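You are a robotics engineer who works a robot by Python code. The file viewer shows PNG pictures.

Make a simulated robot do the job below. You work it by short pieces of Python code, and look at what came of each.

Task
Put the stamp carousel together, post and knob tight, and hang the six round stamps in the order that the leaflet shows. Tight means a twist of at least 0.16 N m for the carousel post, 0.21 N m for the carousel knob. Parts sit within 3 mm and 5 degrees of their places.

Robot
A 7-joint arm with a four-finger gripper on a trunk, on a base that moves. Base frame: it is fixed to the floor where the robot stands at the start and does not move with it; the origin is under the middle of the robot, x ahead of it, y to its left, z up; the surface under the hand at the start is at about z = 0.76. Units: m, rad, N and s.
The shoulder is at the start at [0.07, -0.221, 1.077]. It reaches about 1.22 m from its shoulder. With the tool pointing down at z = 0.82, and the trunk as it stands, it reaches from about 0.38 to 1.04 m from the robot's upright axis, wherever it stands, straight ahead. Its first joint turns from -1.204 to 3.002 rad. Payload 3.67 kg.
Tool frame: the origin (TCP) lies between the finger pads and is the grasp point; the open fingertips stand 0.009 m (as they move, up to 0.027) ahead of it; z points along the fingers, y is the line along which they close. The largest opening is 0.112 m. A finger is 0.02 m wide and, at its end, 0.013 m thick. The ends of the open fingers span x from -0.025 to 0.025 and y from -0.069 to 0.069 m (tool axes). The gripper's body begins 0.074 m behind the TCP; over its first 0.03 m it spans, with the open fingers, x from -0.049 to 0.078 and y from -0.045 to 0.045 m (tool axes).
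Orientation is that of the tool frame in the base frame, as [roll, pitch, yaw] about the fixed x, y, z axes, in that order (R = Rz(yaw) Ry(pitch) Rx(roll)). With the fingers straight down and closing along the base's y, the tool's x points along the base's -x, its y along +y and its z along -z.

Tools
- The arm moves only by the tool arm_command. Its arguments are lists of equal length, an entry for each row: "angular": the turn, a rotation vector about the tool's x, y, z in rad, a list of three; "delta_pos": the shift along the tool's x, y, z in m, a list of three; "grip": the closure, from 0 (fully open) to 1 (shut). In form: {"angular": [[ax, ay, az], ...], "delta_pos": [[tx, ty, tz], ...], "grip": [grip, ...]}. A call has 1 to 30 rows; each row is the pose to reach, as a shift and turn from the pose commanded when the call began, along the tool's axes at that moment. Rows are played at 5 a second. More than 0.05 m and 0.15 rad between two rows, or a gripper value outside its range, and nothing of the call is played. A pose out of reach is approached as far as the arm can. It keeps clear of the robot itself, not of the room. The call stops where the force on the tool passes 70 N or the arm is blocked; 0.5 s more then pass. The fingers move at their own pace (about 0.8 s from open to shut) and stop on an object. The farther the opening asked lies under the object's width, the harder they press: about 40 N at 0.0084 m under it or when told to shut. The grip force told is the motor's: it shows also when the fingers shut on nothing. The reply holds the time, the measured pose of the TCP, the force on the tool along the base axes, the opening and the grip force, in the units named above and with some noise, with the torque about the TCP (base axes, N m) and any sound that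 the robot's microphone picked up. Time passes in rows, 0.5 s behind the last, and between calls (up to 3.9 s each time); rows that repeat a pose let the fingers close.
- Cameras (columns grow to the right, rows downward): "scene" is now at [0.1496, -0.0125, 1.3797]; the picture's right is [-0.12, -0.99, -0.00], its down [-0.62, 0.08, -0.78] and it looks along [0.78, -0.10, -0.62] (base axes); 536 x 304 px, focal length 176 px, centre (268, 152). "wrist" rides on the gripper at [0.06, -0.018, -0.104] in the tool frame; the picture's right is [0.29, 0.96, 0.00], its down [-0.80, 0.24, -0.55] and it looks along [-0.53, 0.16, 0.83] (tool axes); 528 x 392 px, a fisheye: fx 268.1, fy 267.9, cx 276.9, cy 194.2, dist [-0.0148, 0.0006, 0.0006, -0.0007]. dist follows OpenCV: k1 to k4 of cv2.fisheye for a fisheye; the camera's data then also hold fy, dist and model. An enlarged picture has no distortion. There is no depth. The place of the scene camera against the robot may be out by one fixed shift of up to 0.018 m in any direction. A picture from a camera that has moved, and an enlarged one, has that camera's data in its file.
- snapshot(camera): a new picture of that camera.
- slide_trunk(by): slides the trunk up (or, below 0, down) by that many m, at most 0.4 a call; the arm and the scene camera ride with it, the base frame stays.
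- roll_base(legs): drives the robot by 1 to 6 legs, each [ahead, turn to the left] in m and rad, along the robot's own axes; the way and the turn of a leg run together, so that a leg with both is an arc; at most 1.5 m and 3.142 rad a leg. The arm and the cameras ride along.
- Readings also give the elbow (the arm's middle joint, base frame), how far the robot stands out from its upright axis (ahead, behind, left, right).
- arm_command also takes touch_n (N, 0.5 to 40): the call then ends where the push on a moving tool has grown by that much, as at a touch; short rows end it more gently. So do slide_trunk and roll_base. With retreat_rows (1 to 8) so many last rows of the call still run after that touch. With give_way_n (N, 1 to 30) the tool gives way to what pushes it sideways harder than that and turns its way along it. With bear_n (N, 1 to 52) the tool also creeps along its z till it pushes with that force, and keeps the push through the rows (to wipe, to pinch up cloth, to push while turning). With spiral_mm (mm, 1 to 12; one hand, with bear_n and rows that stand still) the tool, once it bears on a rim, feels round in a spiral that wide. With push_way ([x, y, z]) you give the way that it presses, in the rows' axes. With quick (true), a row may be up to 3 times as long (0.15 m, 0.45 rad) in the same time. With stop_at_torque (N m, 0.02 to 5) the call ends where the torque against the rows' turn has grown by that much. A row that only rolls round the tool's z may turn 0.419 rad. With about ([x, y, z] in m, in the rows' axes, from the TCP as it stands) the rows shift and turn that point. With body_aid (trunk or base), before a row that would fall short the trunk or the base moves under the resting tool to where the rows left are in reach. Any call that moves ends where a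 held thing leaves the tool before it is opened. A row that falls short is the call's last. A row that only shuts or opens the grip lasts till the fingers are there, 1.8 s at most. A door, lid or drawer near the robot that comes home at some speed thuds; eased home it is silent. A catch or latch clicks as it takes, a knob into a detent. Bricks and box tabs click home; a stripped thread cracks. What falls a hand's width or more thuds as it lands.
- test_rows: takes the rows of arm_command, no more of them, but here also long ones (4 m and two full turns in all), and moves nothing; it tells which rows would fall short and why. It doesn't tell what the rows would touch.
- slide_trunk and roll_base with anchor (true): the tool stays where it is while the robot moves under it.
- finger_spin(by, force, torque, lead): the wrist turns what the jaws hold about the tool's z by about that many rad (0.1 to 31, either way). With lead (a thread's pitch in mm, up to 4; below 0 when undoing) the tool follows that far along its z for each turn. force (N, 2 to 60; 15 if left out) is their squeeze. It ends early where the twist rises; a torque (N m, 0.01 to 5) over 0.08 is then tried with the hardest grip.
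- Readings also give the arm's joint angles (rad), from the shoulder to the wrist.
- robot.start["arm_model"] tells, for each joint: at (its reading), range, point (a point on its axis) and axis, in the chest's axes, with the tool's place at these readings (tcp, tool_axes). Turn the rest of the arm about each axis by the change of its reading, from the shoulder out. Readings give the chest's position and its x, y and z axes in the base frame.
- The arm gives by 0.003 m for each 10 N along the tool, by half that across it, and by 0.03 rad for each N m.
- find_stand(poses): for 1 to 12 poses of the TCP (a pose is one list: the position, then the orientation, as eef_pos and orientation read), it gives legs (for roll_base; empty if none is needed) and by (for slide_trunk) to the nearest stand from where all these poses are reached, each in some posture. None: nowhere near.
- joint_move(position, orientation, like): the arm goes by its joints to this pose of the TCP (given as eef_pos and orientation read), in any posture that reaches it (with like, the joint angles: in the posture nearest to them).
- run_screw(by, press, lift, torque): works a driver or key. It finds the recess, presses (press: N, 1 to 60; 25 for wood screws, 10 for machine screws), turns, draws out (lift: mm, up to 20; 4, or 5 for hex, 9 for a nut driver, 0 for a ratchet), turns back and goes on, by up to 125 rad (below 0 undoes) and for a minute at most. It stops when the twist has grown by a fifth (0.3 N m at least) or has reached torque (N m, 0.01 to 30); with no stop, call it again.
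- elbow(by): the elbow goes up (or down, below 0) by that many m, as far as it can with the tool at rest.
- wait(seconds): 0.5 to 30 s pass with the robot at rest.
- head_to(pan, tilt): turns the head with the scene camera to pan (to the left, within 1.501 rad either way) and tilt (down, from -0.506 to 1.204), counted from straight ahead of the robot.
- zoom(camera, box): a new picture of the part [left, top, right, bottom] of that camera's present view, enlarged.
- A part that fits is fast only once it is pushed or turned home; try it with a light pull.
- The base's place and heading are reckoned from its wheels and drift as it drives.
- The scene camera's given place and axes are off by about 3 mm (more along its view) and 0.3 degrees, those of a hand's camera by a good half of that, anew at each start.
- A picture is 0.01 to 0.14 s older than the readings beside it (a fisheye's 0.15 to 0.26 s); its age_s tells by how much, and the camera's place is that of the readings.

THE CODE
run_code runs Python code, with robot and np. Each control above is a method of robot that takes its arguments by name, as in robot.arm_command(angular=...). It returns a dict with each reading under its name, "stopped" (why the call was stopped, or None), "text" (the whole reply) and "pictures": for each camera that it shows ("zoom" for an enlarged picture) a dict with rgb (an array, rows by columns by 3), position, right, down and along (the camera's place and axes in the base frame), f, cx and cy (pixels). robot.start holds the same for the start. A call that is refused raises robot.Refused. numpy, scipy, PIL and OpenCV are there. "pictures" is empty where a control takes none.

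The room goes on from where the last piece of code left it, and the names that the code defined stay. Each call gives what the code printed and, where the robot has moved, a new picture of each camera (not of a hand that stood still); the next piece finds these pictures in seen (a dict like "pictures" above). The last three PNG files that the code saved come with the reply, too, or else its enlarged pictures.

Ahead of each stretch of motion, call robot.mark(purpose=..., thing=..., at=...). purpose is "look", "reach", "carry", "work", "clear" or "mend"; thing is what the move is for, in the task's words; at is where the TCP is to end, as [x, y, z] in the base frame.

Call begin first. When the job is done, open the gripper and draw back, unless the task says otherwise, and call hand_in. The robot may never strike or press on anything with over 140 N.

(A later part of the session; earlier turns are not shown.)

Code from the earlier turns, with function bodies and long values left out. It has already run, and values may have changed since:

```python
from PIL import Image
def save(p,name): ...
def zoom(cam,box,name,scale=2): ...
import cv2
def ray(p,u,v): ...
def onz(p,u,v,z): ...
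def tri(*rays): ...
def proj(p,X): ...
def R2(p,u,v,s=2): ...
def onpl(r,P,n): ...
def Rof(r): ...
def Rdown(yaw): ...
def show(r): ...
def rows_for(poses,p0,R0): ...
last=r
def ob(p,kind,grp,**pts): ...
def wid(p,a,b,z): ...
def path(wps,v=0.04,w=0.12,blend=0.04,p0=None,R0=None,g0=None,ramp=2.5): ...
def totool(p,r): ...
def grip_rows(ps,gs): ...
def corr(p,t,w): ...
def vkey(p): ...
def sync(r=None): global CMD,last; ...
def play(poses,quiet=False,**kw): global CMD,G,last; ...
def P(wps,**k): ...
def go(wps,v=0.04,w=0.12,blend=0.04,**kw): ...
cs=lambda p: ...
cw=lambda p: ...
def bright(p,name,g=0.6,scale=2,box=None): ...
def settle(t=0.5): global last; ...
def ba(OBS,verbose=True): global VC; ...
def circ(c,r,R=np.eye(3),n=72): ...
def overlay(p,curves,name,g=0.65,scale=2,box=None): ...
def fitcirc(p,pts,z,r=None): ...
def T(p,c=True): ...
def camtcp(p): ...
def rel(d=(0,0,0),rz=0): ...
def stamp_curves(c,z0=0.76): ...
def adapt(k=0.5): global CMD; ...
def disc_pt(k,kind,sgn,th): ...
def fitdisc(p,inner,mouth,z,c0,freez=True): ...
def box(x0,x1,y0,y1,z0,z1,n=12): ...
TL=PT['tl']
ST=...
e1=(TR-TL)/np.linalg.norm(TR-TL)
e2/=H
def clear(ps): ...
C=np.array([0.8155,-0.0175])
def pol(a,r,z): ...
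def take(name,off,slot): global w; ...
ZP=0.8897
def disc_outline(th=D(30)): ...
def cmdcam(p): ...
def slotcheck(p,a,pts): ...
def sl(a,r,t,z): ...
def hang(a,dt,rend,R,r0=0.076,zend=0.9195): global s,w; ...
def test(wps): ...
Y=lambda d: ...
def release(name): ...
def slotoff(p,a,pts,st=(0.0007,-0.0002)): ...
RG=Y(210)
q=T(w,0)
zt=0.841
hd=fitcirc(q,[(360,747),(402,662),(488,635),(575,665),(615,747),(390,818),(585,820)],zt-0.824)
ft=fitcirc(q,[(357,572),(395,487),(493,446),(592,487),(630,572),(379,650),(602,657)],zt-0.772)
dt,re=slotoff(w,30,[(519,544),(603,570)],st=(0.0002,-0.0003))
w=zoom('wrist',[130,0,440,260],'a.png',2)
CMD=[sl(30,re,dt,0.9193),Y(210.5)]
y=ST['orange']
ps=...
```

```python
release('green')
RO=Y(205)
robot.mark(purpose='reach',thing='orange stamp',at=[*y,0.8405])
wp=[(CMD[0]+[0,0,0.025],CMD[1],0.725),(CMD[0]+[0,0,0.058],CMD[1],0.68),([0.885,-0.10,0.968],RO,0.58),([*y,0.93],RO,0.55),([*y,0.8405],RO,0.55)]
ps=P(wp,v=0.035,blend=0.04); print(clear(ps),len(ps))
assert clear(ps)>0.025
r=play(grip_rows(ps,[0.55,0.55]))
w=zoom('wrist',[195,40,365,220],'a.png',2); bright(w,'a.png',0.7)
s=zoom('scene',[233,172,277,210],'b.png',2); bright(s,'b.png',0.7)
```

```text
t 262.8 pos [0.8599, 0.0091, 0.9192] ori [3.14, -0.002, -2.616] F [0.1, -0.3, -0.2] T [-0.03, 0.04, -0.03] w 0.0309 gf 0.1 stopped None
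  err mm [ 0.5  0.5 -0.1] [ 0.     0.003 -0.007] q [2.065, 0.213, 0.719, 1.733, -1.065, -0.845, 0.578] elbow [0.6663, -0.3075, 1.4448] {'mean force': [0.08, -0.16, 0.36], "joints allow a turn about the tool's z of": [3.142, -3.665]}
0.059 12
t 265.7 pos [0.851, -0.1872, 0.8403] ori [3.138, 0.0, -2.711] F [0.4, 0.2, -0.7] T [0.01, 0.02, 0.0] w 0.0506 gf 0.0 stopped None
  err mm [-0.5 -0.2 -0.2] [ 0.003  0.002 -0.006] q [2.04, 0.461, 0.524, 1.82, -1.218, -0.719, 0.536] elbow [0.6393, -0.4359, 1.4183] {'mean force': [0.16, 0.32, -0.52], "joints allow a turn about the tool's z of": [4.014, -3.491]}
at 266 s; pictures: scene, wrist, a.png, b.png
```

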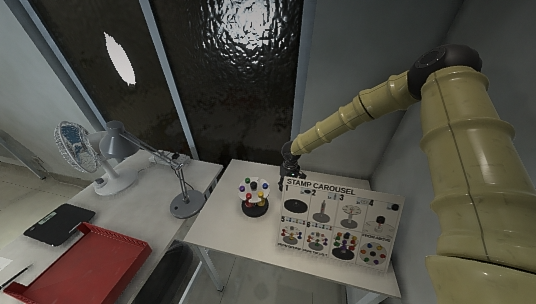

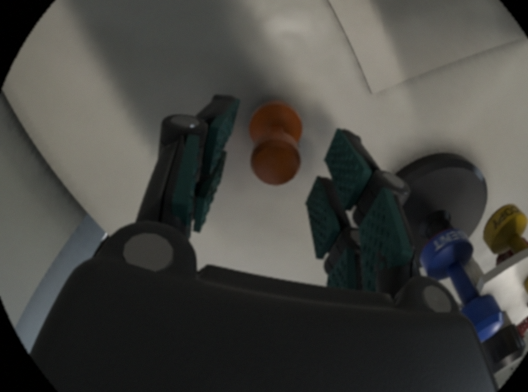

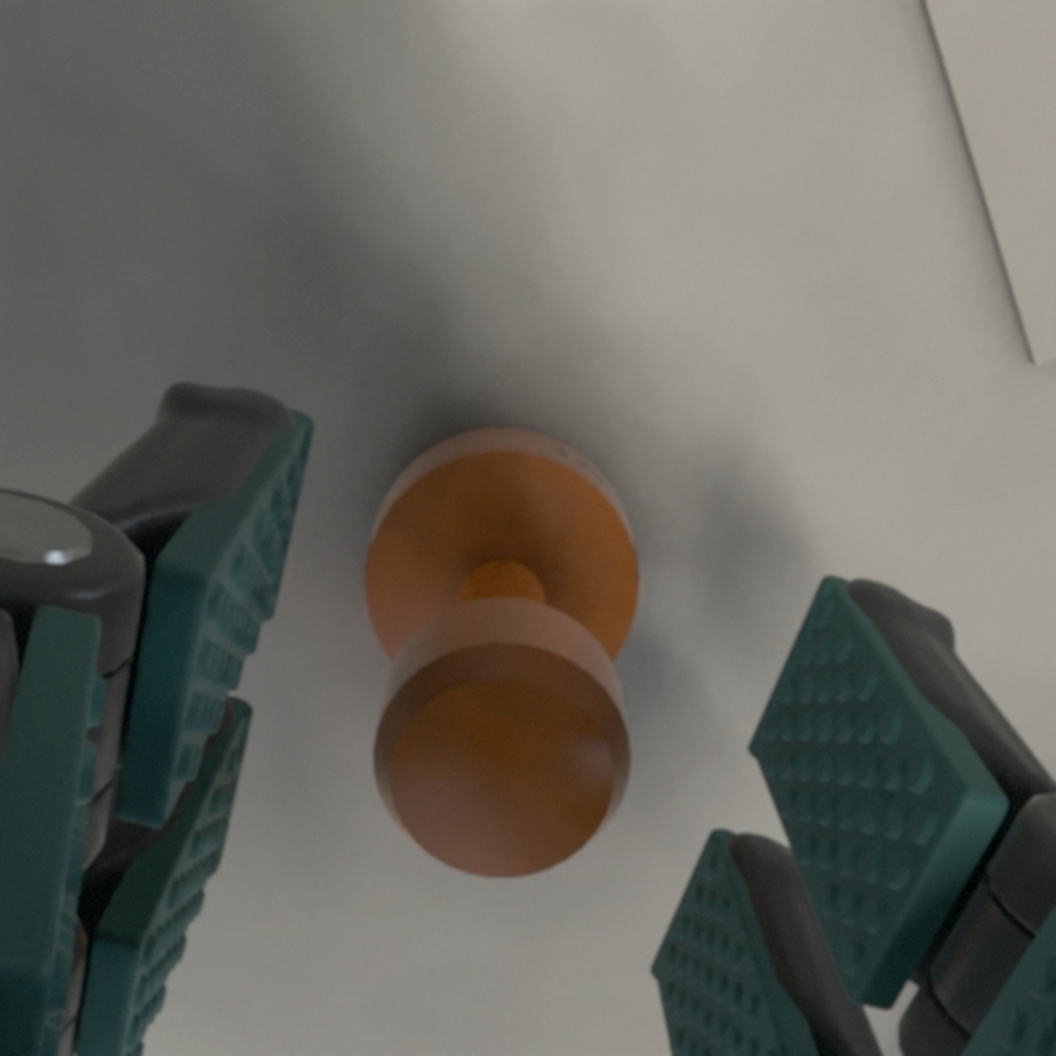

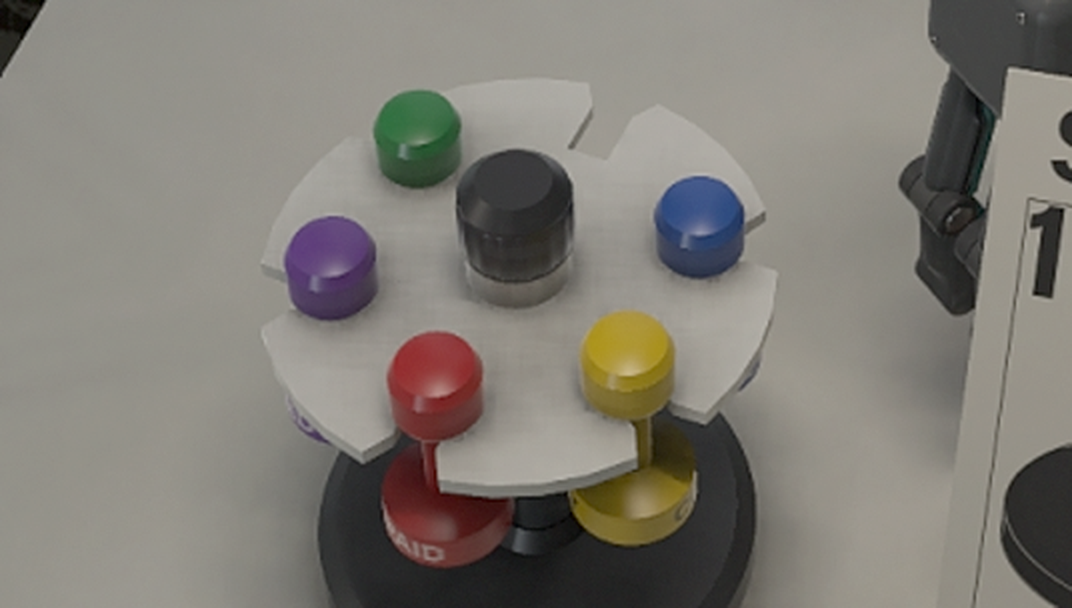

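```python
take('orange',(0.0,0.0),-30)
assert last['grip_width']>0.02
adapt(0.5)
ps=P([([CMD[0][0],CMD[0][1],0.885],CMD[1],1),([0.895,-0.15,0.928],Y(180),1),(pol(-36,0.118,0.93),Y(150),1),(pol(-30,0.085,0.926),Y(150),1)],v=0.028,blend=0.04); print(clear(ps))
r=play(grip_rows(ps,[1,1]))
w=zoom('wrist',[170,0,400,210],'b.png',2); overlay(cmdcam(w),[disc_outline()],'b.png')
```

```text
t 267.3 pos [0.8509, -0.1873, 0.8407] ori [-3.136, -0.003, -2.711] F [-0.4, 0.4, 0.2] T [0.04, 0.04, 0.03] w 0.0234 gf 37.8 stopped None
  err mm [-0.4 -0.2  0.2] [-0.006  0.    -0.003] q [2.042, 0.456, 0.522, 1.82, -1.218, -0.724, 0.538] elbow [0.6373, -0.4334, 1.4176] {'mean force': [0.2, -0.14, 0.37], "joints allow a turn about the tool's z of": [4.014, -3.491]}
t 268.5 pos [0.852, -0.186, 0.8615] ori [-3.136, -0.003, -2.711] F [-0.7, 0.2, 0.3] T [0.01, -0.01, -0.02] w 0.0234 gf 37.7 stopped None
  err mm [0.7 1.1 1. ] [-0.006  0.    -0.003] q [2.072, 0.461, 0.525, 1.829, -1.196, -0.744, 0.524] elbow [0.6301, -0.4373, 1.4249] {"joints allow a turn about the tool's z of": [4.014, -3.491]}
0.0591
t 271.7 pos [0.8888, -0.0602, 0.9252] ori [-3.141, -0.002, 2.619] F [0.5, 0.6, -0.4] T [0.02, 0.04, -0.04] w 0.0234 gf 38.0 stopped None
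  err mm [-0.3 -0.2 -0.8] [0.    0.002 0.001] q [2.154, 0.195, 0.531, 1.714, -0.86, -0.744, 1.391] elbow [0.6448, -0.3071, 1.486] {'mean force': [0.33, 0.63, -0.41], "joints allow a turn about the tool's z of": [2.443, -4.538]}
at 272 s; pictures: scene, wrist, a.png, b.png
```

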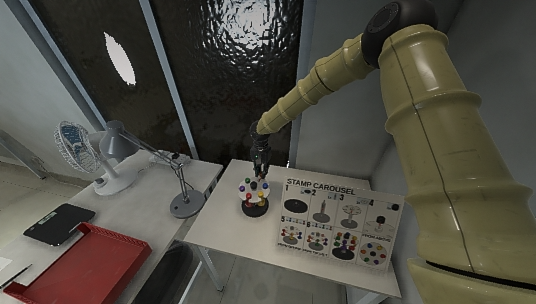

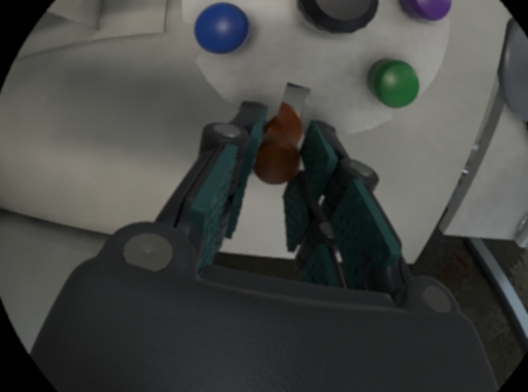

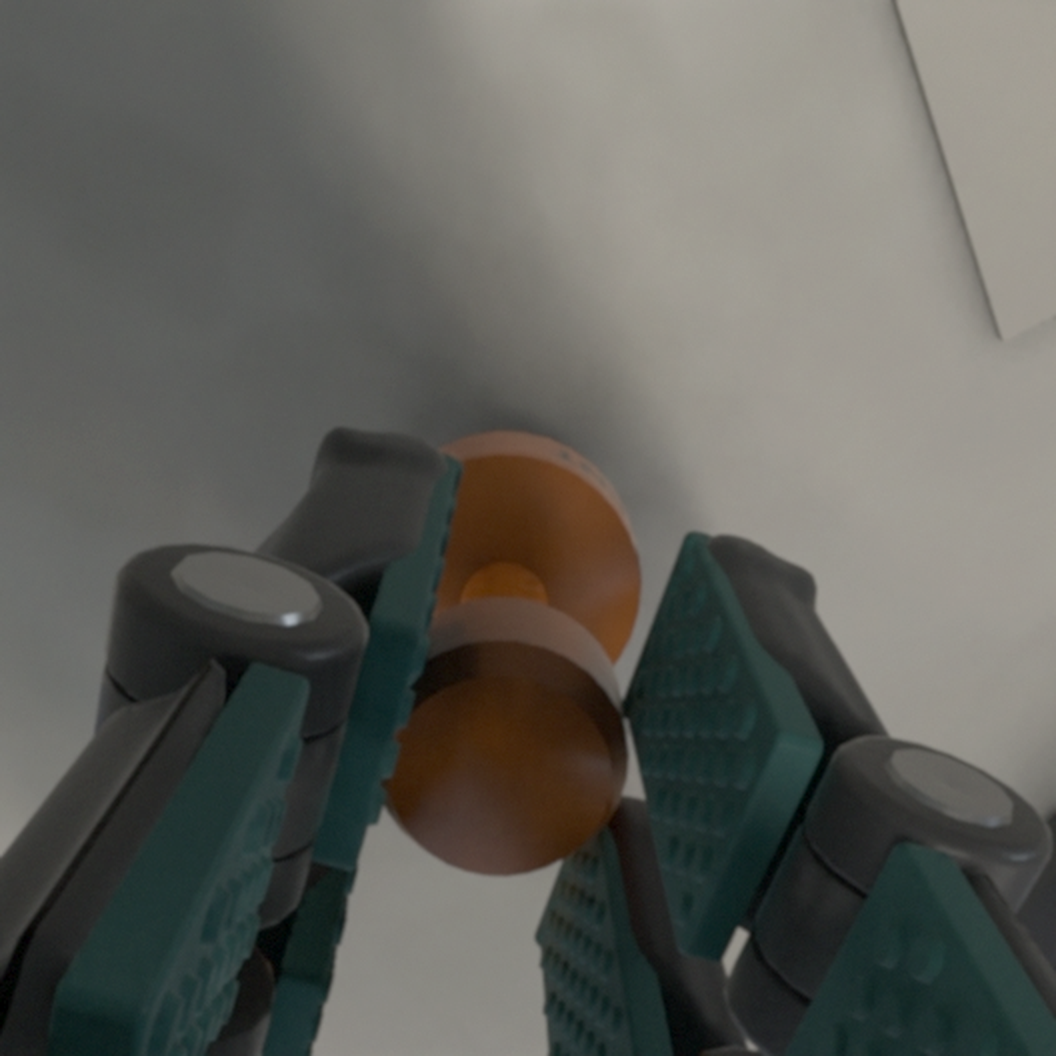

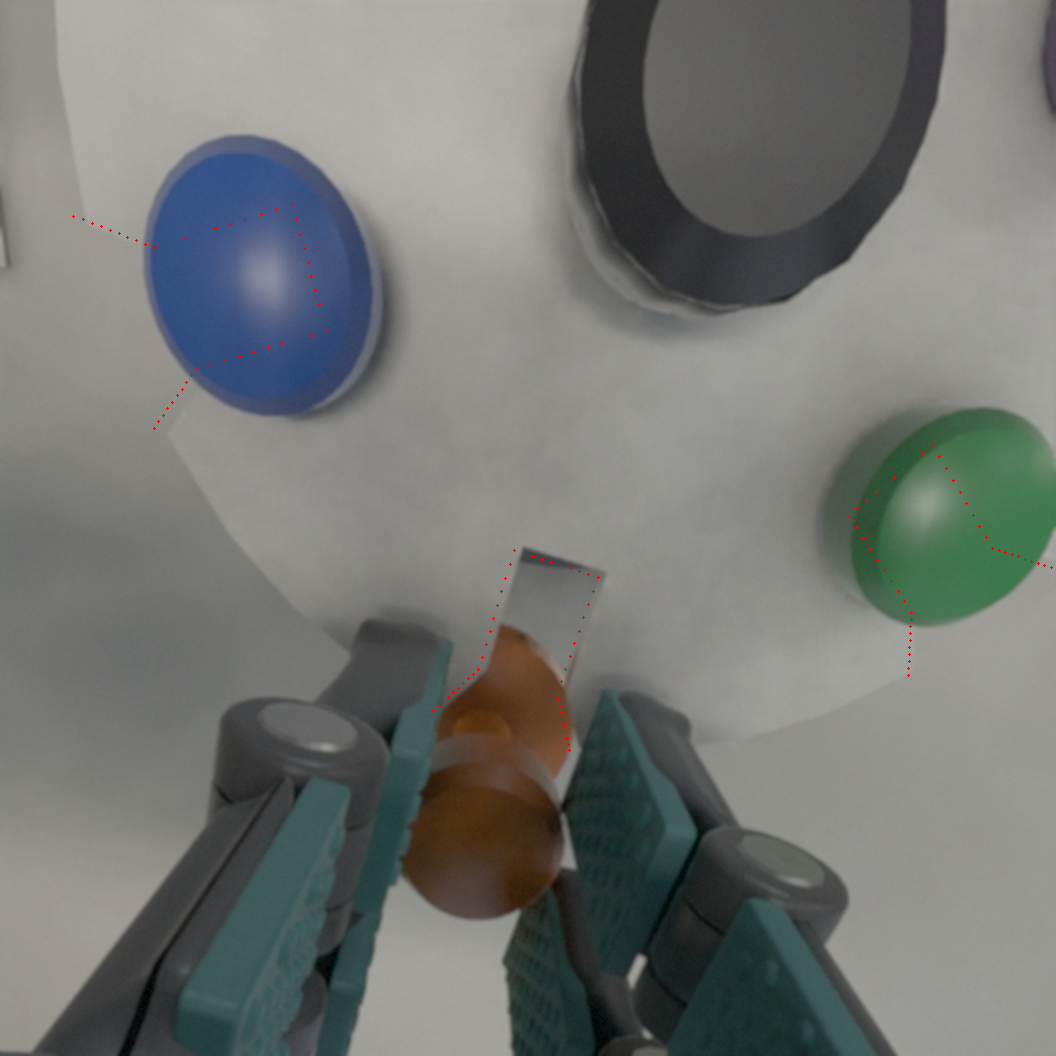

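```python
dt,re=slotoff(w,-30,[(524,547),(605,573)],st=(0.0007,-0.0002)); print(dt,re)
r=hang(-30,dt,re,Y(150.3),zend=0.919)
w=zoom('wrist',[130,0,440,260],'a.png',2); overlay(cmdcam(w),[disc_outline()],'a.png')
```

```text
corners rad [45.8989 45.8267] tang [-5.1977  7.1478]
0.0011750320083163202 0.05186282041955569
0.0964
t 274.9 pos [0.8604, -0.0429, 0.9221] ori [3.14, 0.0, 2.629] F [0.4, 0.7, 0.2] T [-0.05, -0.04, 0.01] w 0.0234 gf 37.6 stopped stopped in row 12: the force on the tool changed by as much as was asked; the commanded pose now lies on the row's line, as far along as the tool got
  err mm [-0.6 -0.5  3.1] [ 0.001 -0.001  0.006] q [2.173, 0.166, 0.527, 1.773, -0.876, -0.702, 1.447] elbow [0.6461, -0.2907, 1.4921] {"joints allow a turn about the tool's z of": [2.443, -4.712], 'stopped in row 12': "the force on the tool changed by as much as was asked; the commanded pose now lies on the row's line, as far along as the tool got"}
at 275 s; pictures: scene, wrist, b.png, a.png
```

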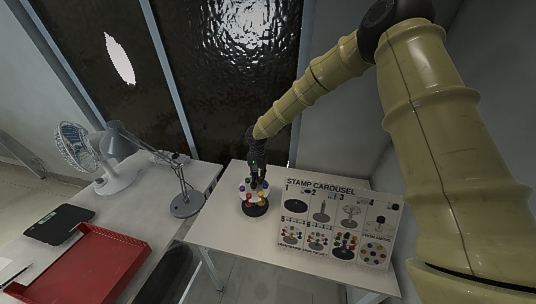

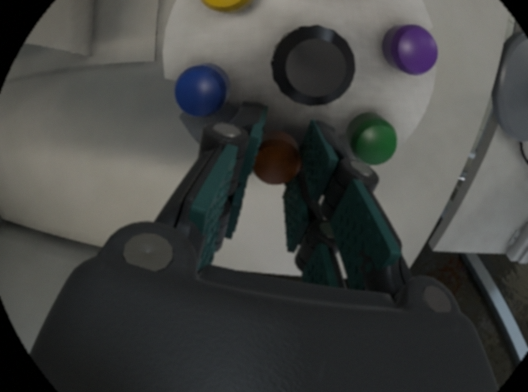

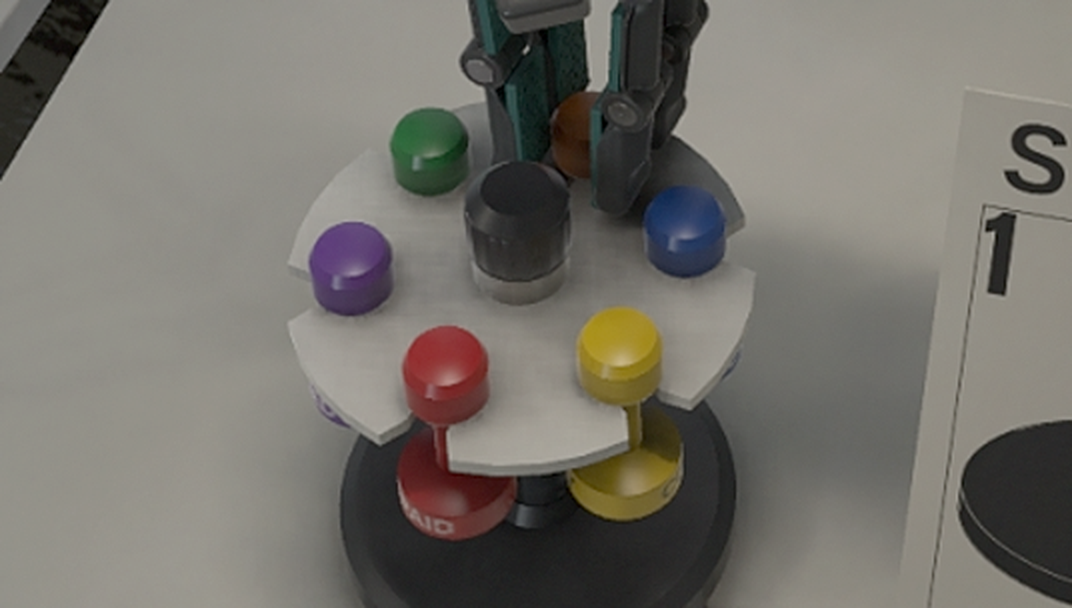

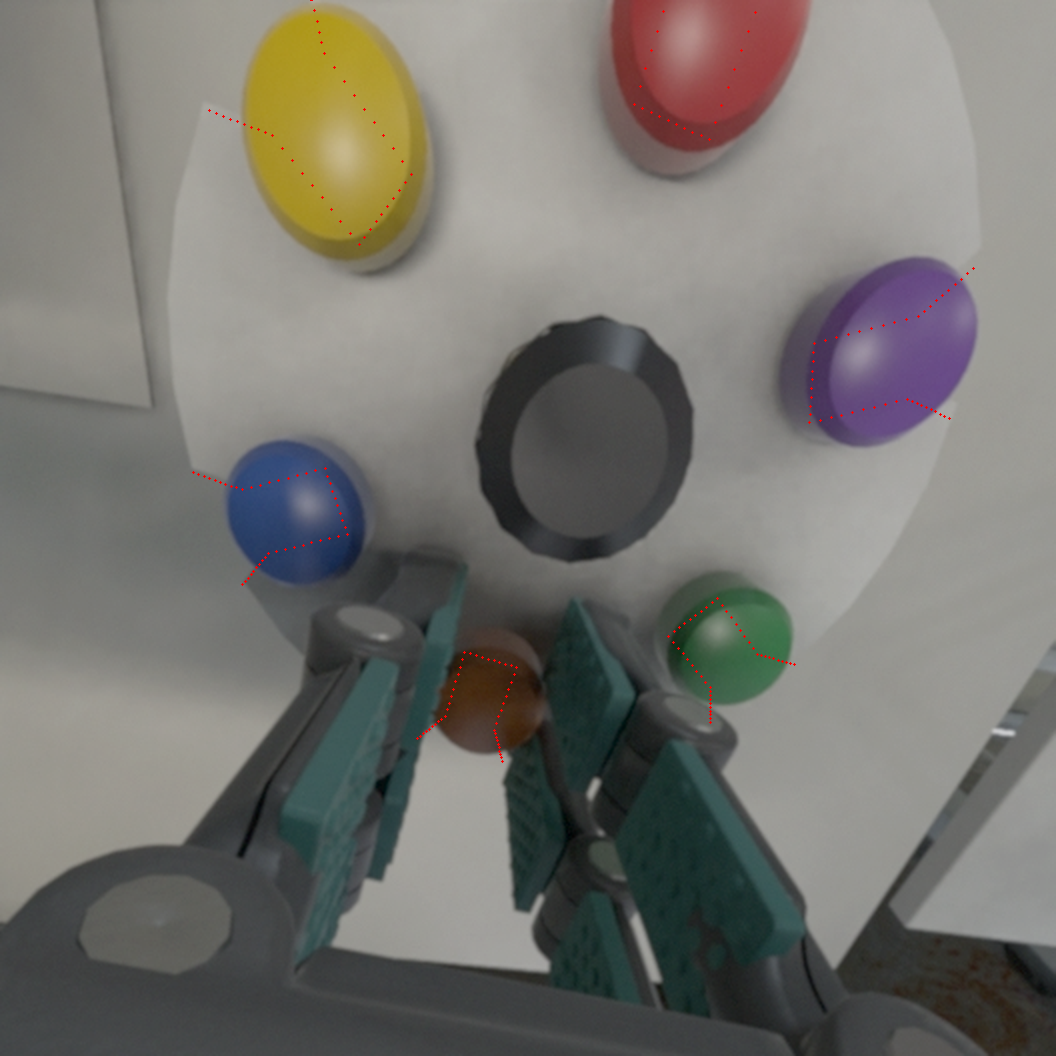

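```python
CMD=[sl(-30,re,dt,0.9205),Y(150.3)]
release('orange')
robot.mark(purpose='clear',thing='stamp carousel',at=[0.86,-0.043,1.07])
ps=P([(CMD[0]+[0,0,0.028],CMD[1],0.725),(CMD[0]+[0,0,0.06],CMD[1],0.6),(CMD[0]+[0,0,0.15],CMD[1],0.0)],v=0.03)
r=play(grip_rows(ps,[0,0]))
w=zoom('wrist',[215,0,355,125],'a.png',2); bright(w,'a.png',0.75)
s=zoom('scene',[230,170,280,222],'b.png',2); bright(s,'b.png',0.7)
```

```text
t 275.5 pos [0.8606, -0.0423, 0.9219] ori [3.14, 0.0, 2.629] F [0.2, -0.8, 0.4] T [-0.01, -0.01, -0.01] w 0.0312 gf 0.1 stopped None
  err mm [-0.4  0.1  1.4] [ 0.001 -0.001  0.006] q [2.175, 0.166, 0.527, 1.775, -0.874, -0.702, 1.447] elbow [0.6429, -0.2882, 1.4945] {'mean force': [-0.16, 0.14, 0.71], "joints allow a turn about the tool's z of": [2.443, -4.712]}
t 277.4 pos [0.86, -0.0436, 1.0703] ori [3.137, -0.003, 2.629] F [-0.3, 0.0, 0.8] T [0.02, 0.02, 0.03] w 0.1121 gf 0.1 stopped None
  err mm [-1.  -1.2 -0.2] [0.005 0.    0.006] q [2.353, 0.246, 0.62, 1.785, -0.77, -0.908, 1.375] elbow [0.5843, -0.3247, 1.5656] {'mean force': [-0.13, 0.09, 0.24], "joints allow a turn about the tool's z of": [2.269, -4.712]}
at 277 s; pictures: scene, wrist, a.png, b.png
```

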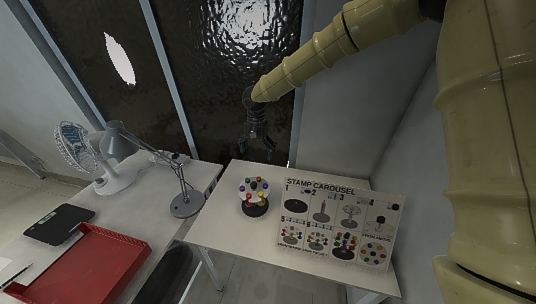

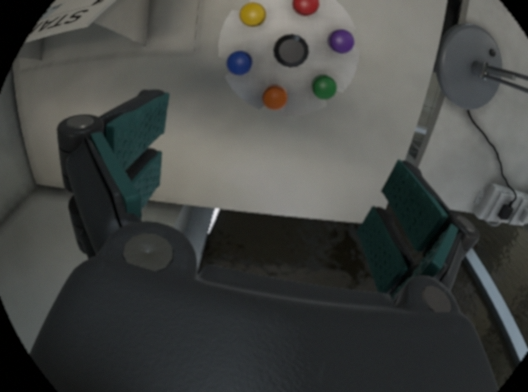

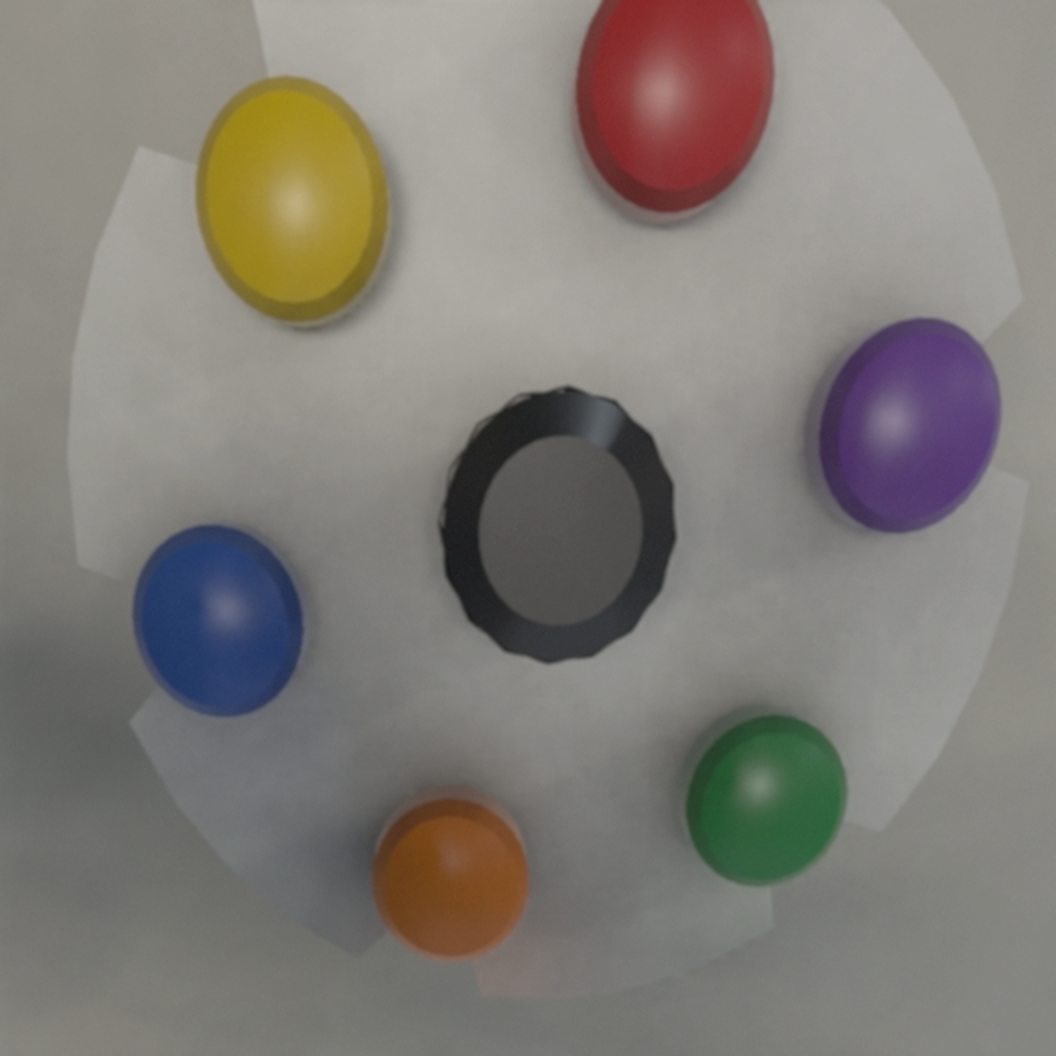

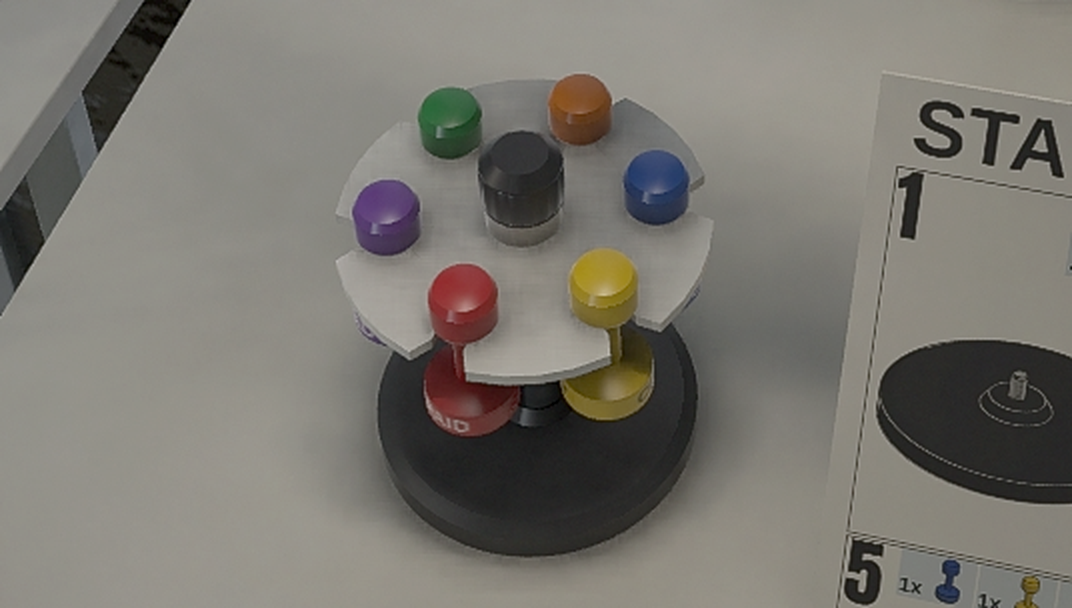

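```python
W=cw(w)
x,e=fitdisc(W,[],[(139,147),(79,565),(130,722),(357,956),(481,996),(773,923),(881,831),(1029,482),(1023,298)],ZP,C); print(x,e)
H_={'yellow':[(196,190),(286,76),(389,205),(300,321)],'red':[(577,90),(667,211),(774,70),(601,0),(758,0)],'purple':[(821,440),(925,318),(1001,410),(897,532)],'green':[(687,810),(775,715),(847,792),(758,885)],'orange':[(373,878),(452,798),(529,878),(451,959)],'blue':[(134,612),(213,525),(304,628),(225,716)]}
for n,pts in H_.items():
    c=fitcirc(W,pts,x[3]+0.0145); h=c[:2]-x[:2]; a=np.degrees(np.arctan2(h[1],h[0])); da=(a-x[2]+30)%60-30
    print(n,'r %.1f mm, angle %.0f, sideways %.1f mm, head r %.1f'%(np.hypot(*h)*1e3,a,np.hypot(*h)*np.radians(da)*1e3,c[2]*1e3))
print('knob',fitcirc(W,[(479,531),(563,435),(643,528),(557,625)],x[3]+0.035)[:2]-x[:2])
lf=zoom('scene',[355,232,398,272],'c.png',2)
# rectify the leaflet's top view
S=cs(lf); n=np.cross(e1,e2); c0=onpl(ray(S,268,152),TL,n)
g=np.linspace(-0.06,0.06,900); A,B=np.meshgrid(g,g); U=proj(S,c0+A.reshape(-1,1)*e1+B.reshape(-1,1)*e2).astype(np.float32)
im=cv2.remap(np.asarray(lf['rgb']).astype(np.uint8),U[:,0].reshape(900,900),U[:,1].reshape(900,900),cv2.INTER_CUBIC)
Image.fromarray((255*(im/255.)**0.6).astype(np.uint8)).save('c.png')
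```

```text
[ 0.8165 -0.0193 30.7303  0.8897] 1.1669087657989516
yellow r 52.0 mm, angle -149, sideways 0.4 mm, head r 12.9
red r 51.6 mm, angle 151, sideways 0.5 mm, head r 12.8
purple r 52.3 mm, angle 91, sideways 0.2 mm, head r 12.7
green r 51.9 mm, angle 31, sideways -0.1 mm, head r 12.8
orange r 52.1 mm, angle -30, sideways -0.3 mm, head r 12.8
blue r 51.6 mm, angle -89, sideways 0.4 mm, head r 12.8
knob [-0.0004  0.0002]
at 277 s; pictures: c.png
```

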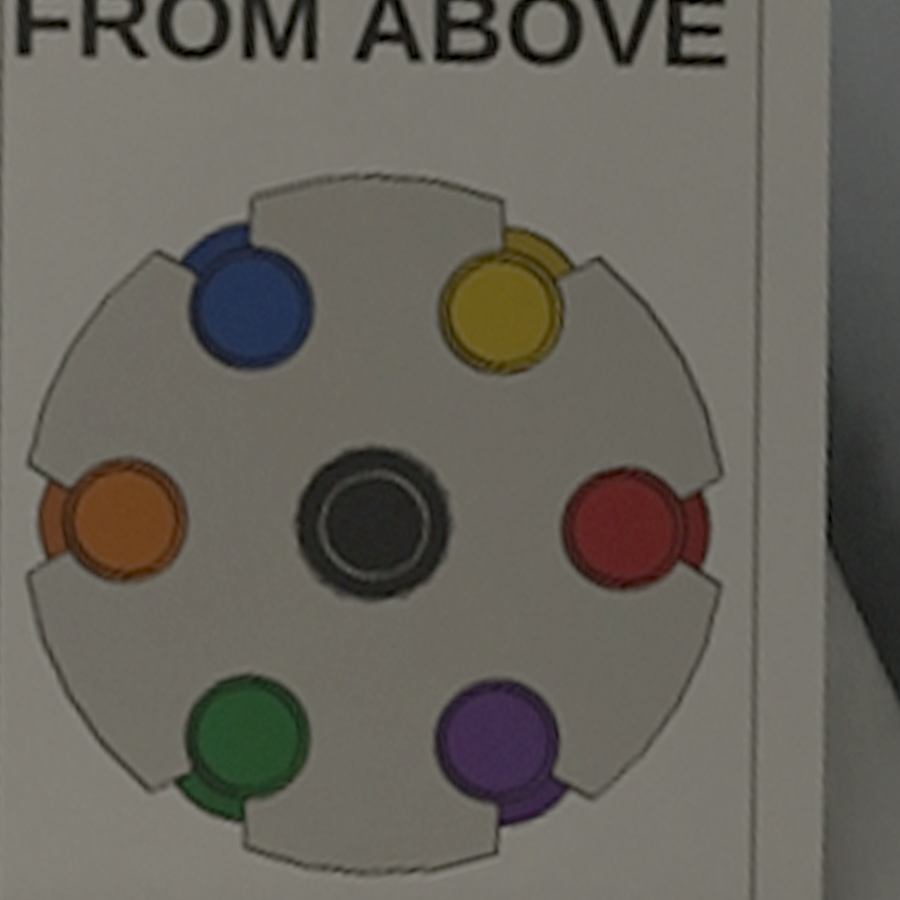

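Request:
hand_in()

```text
Handed in.
```

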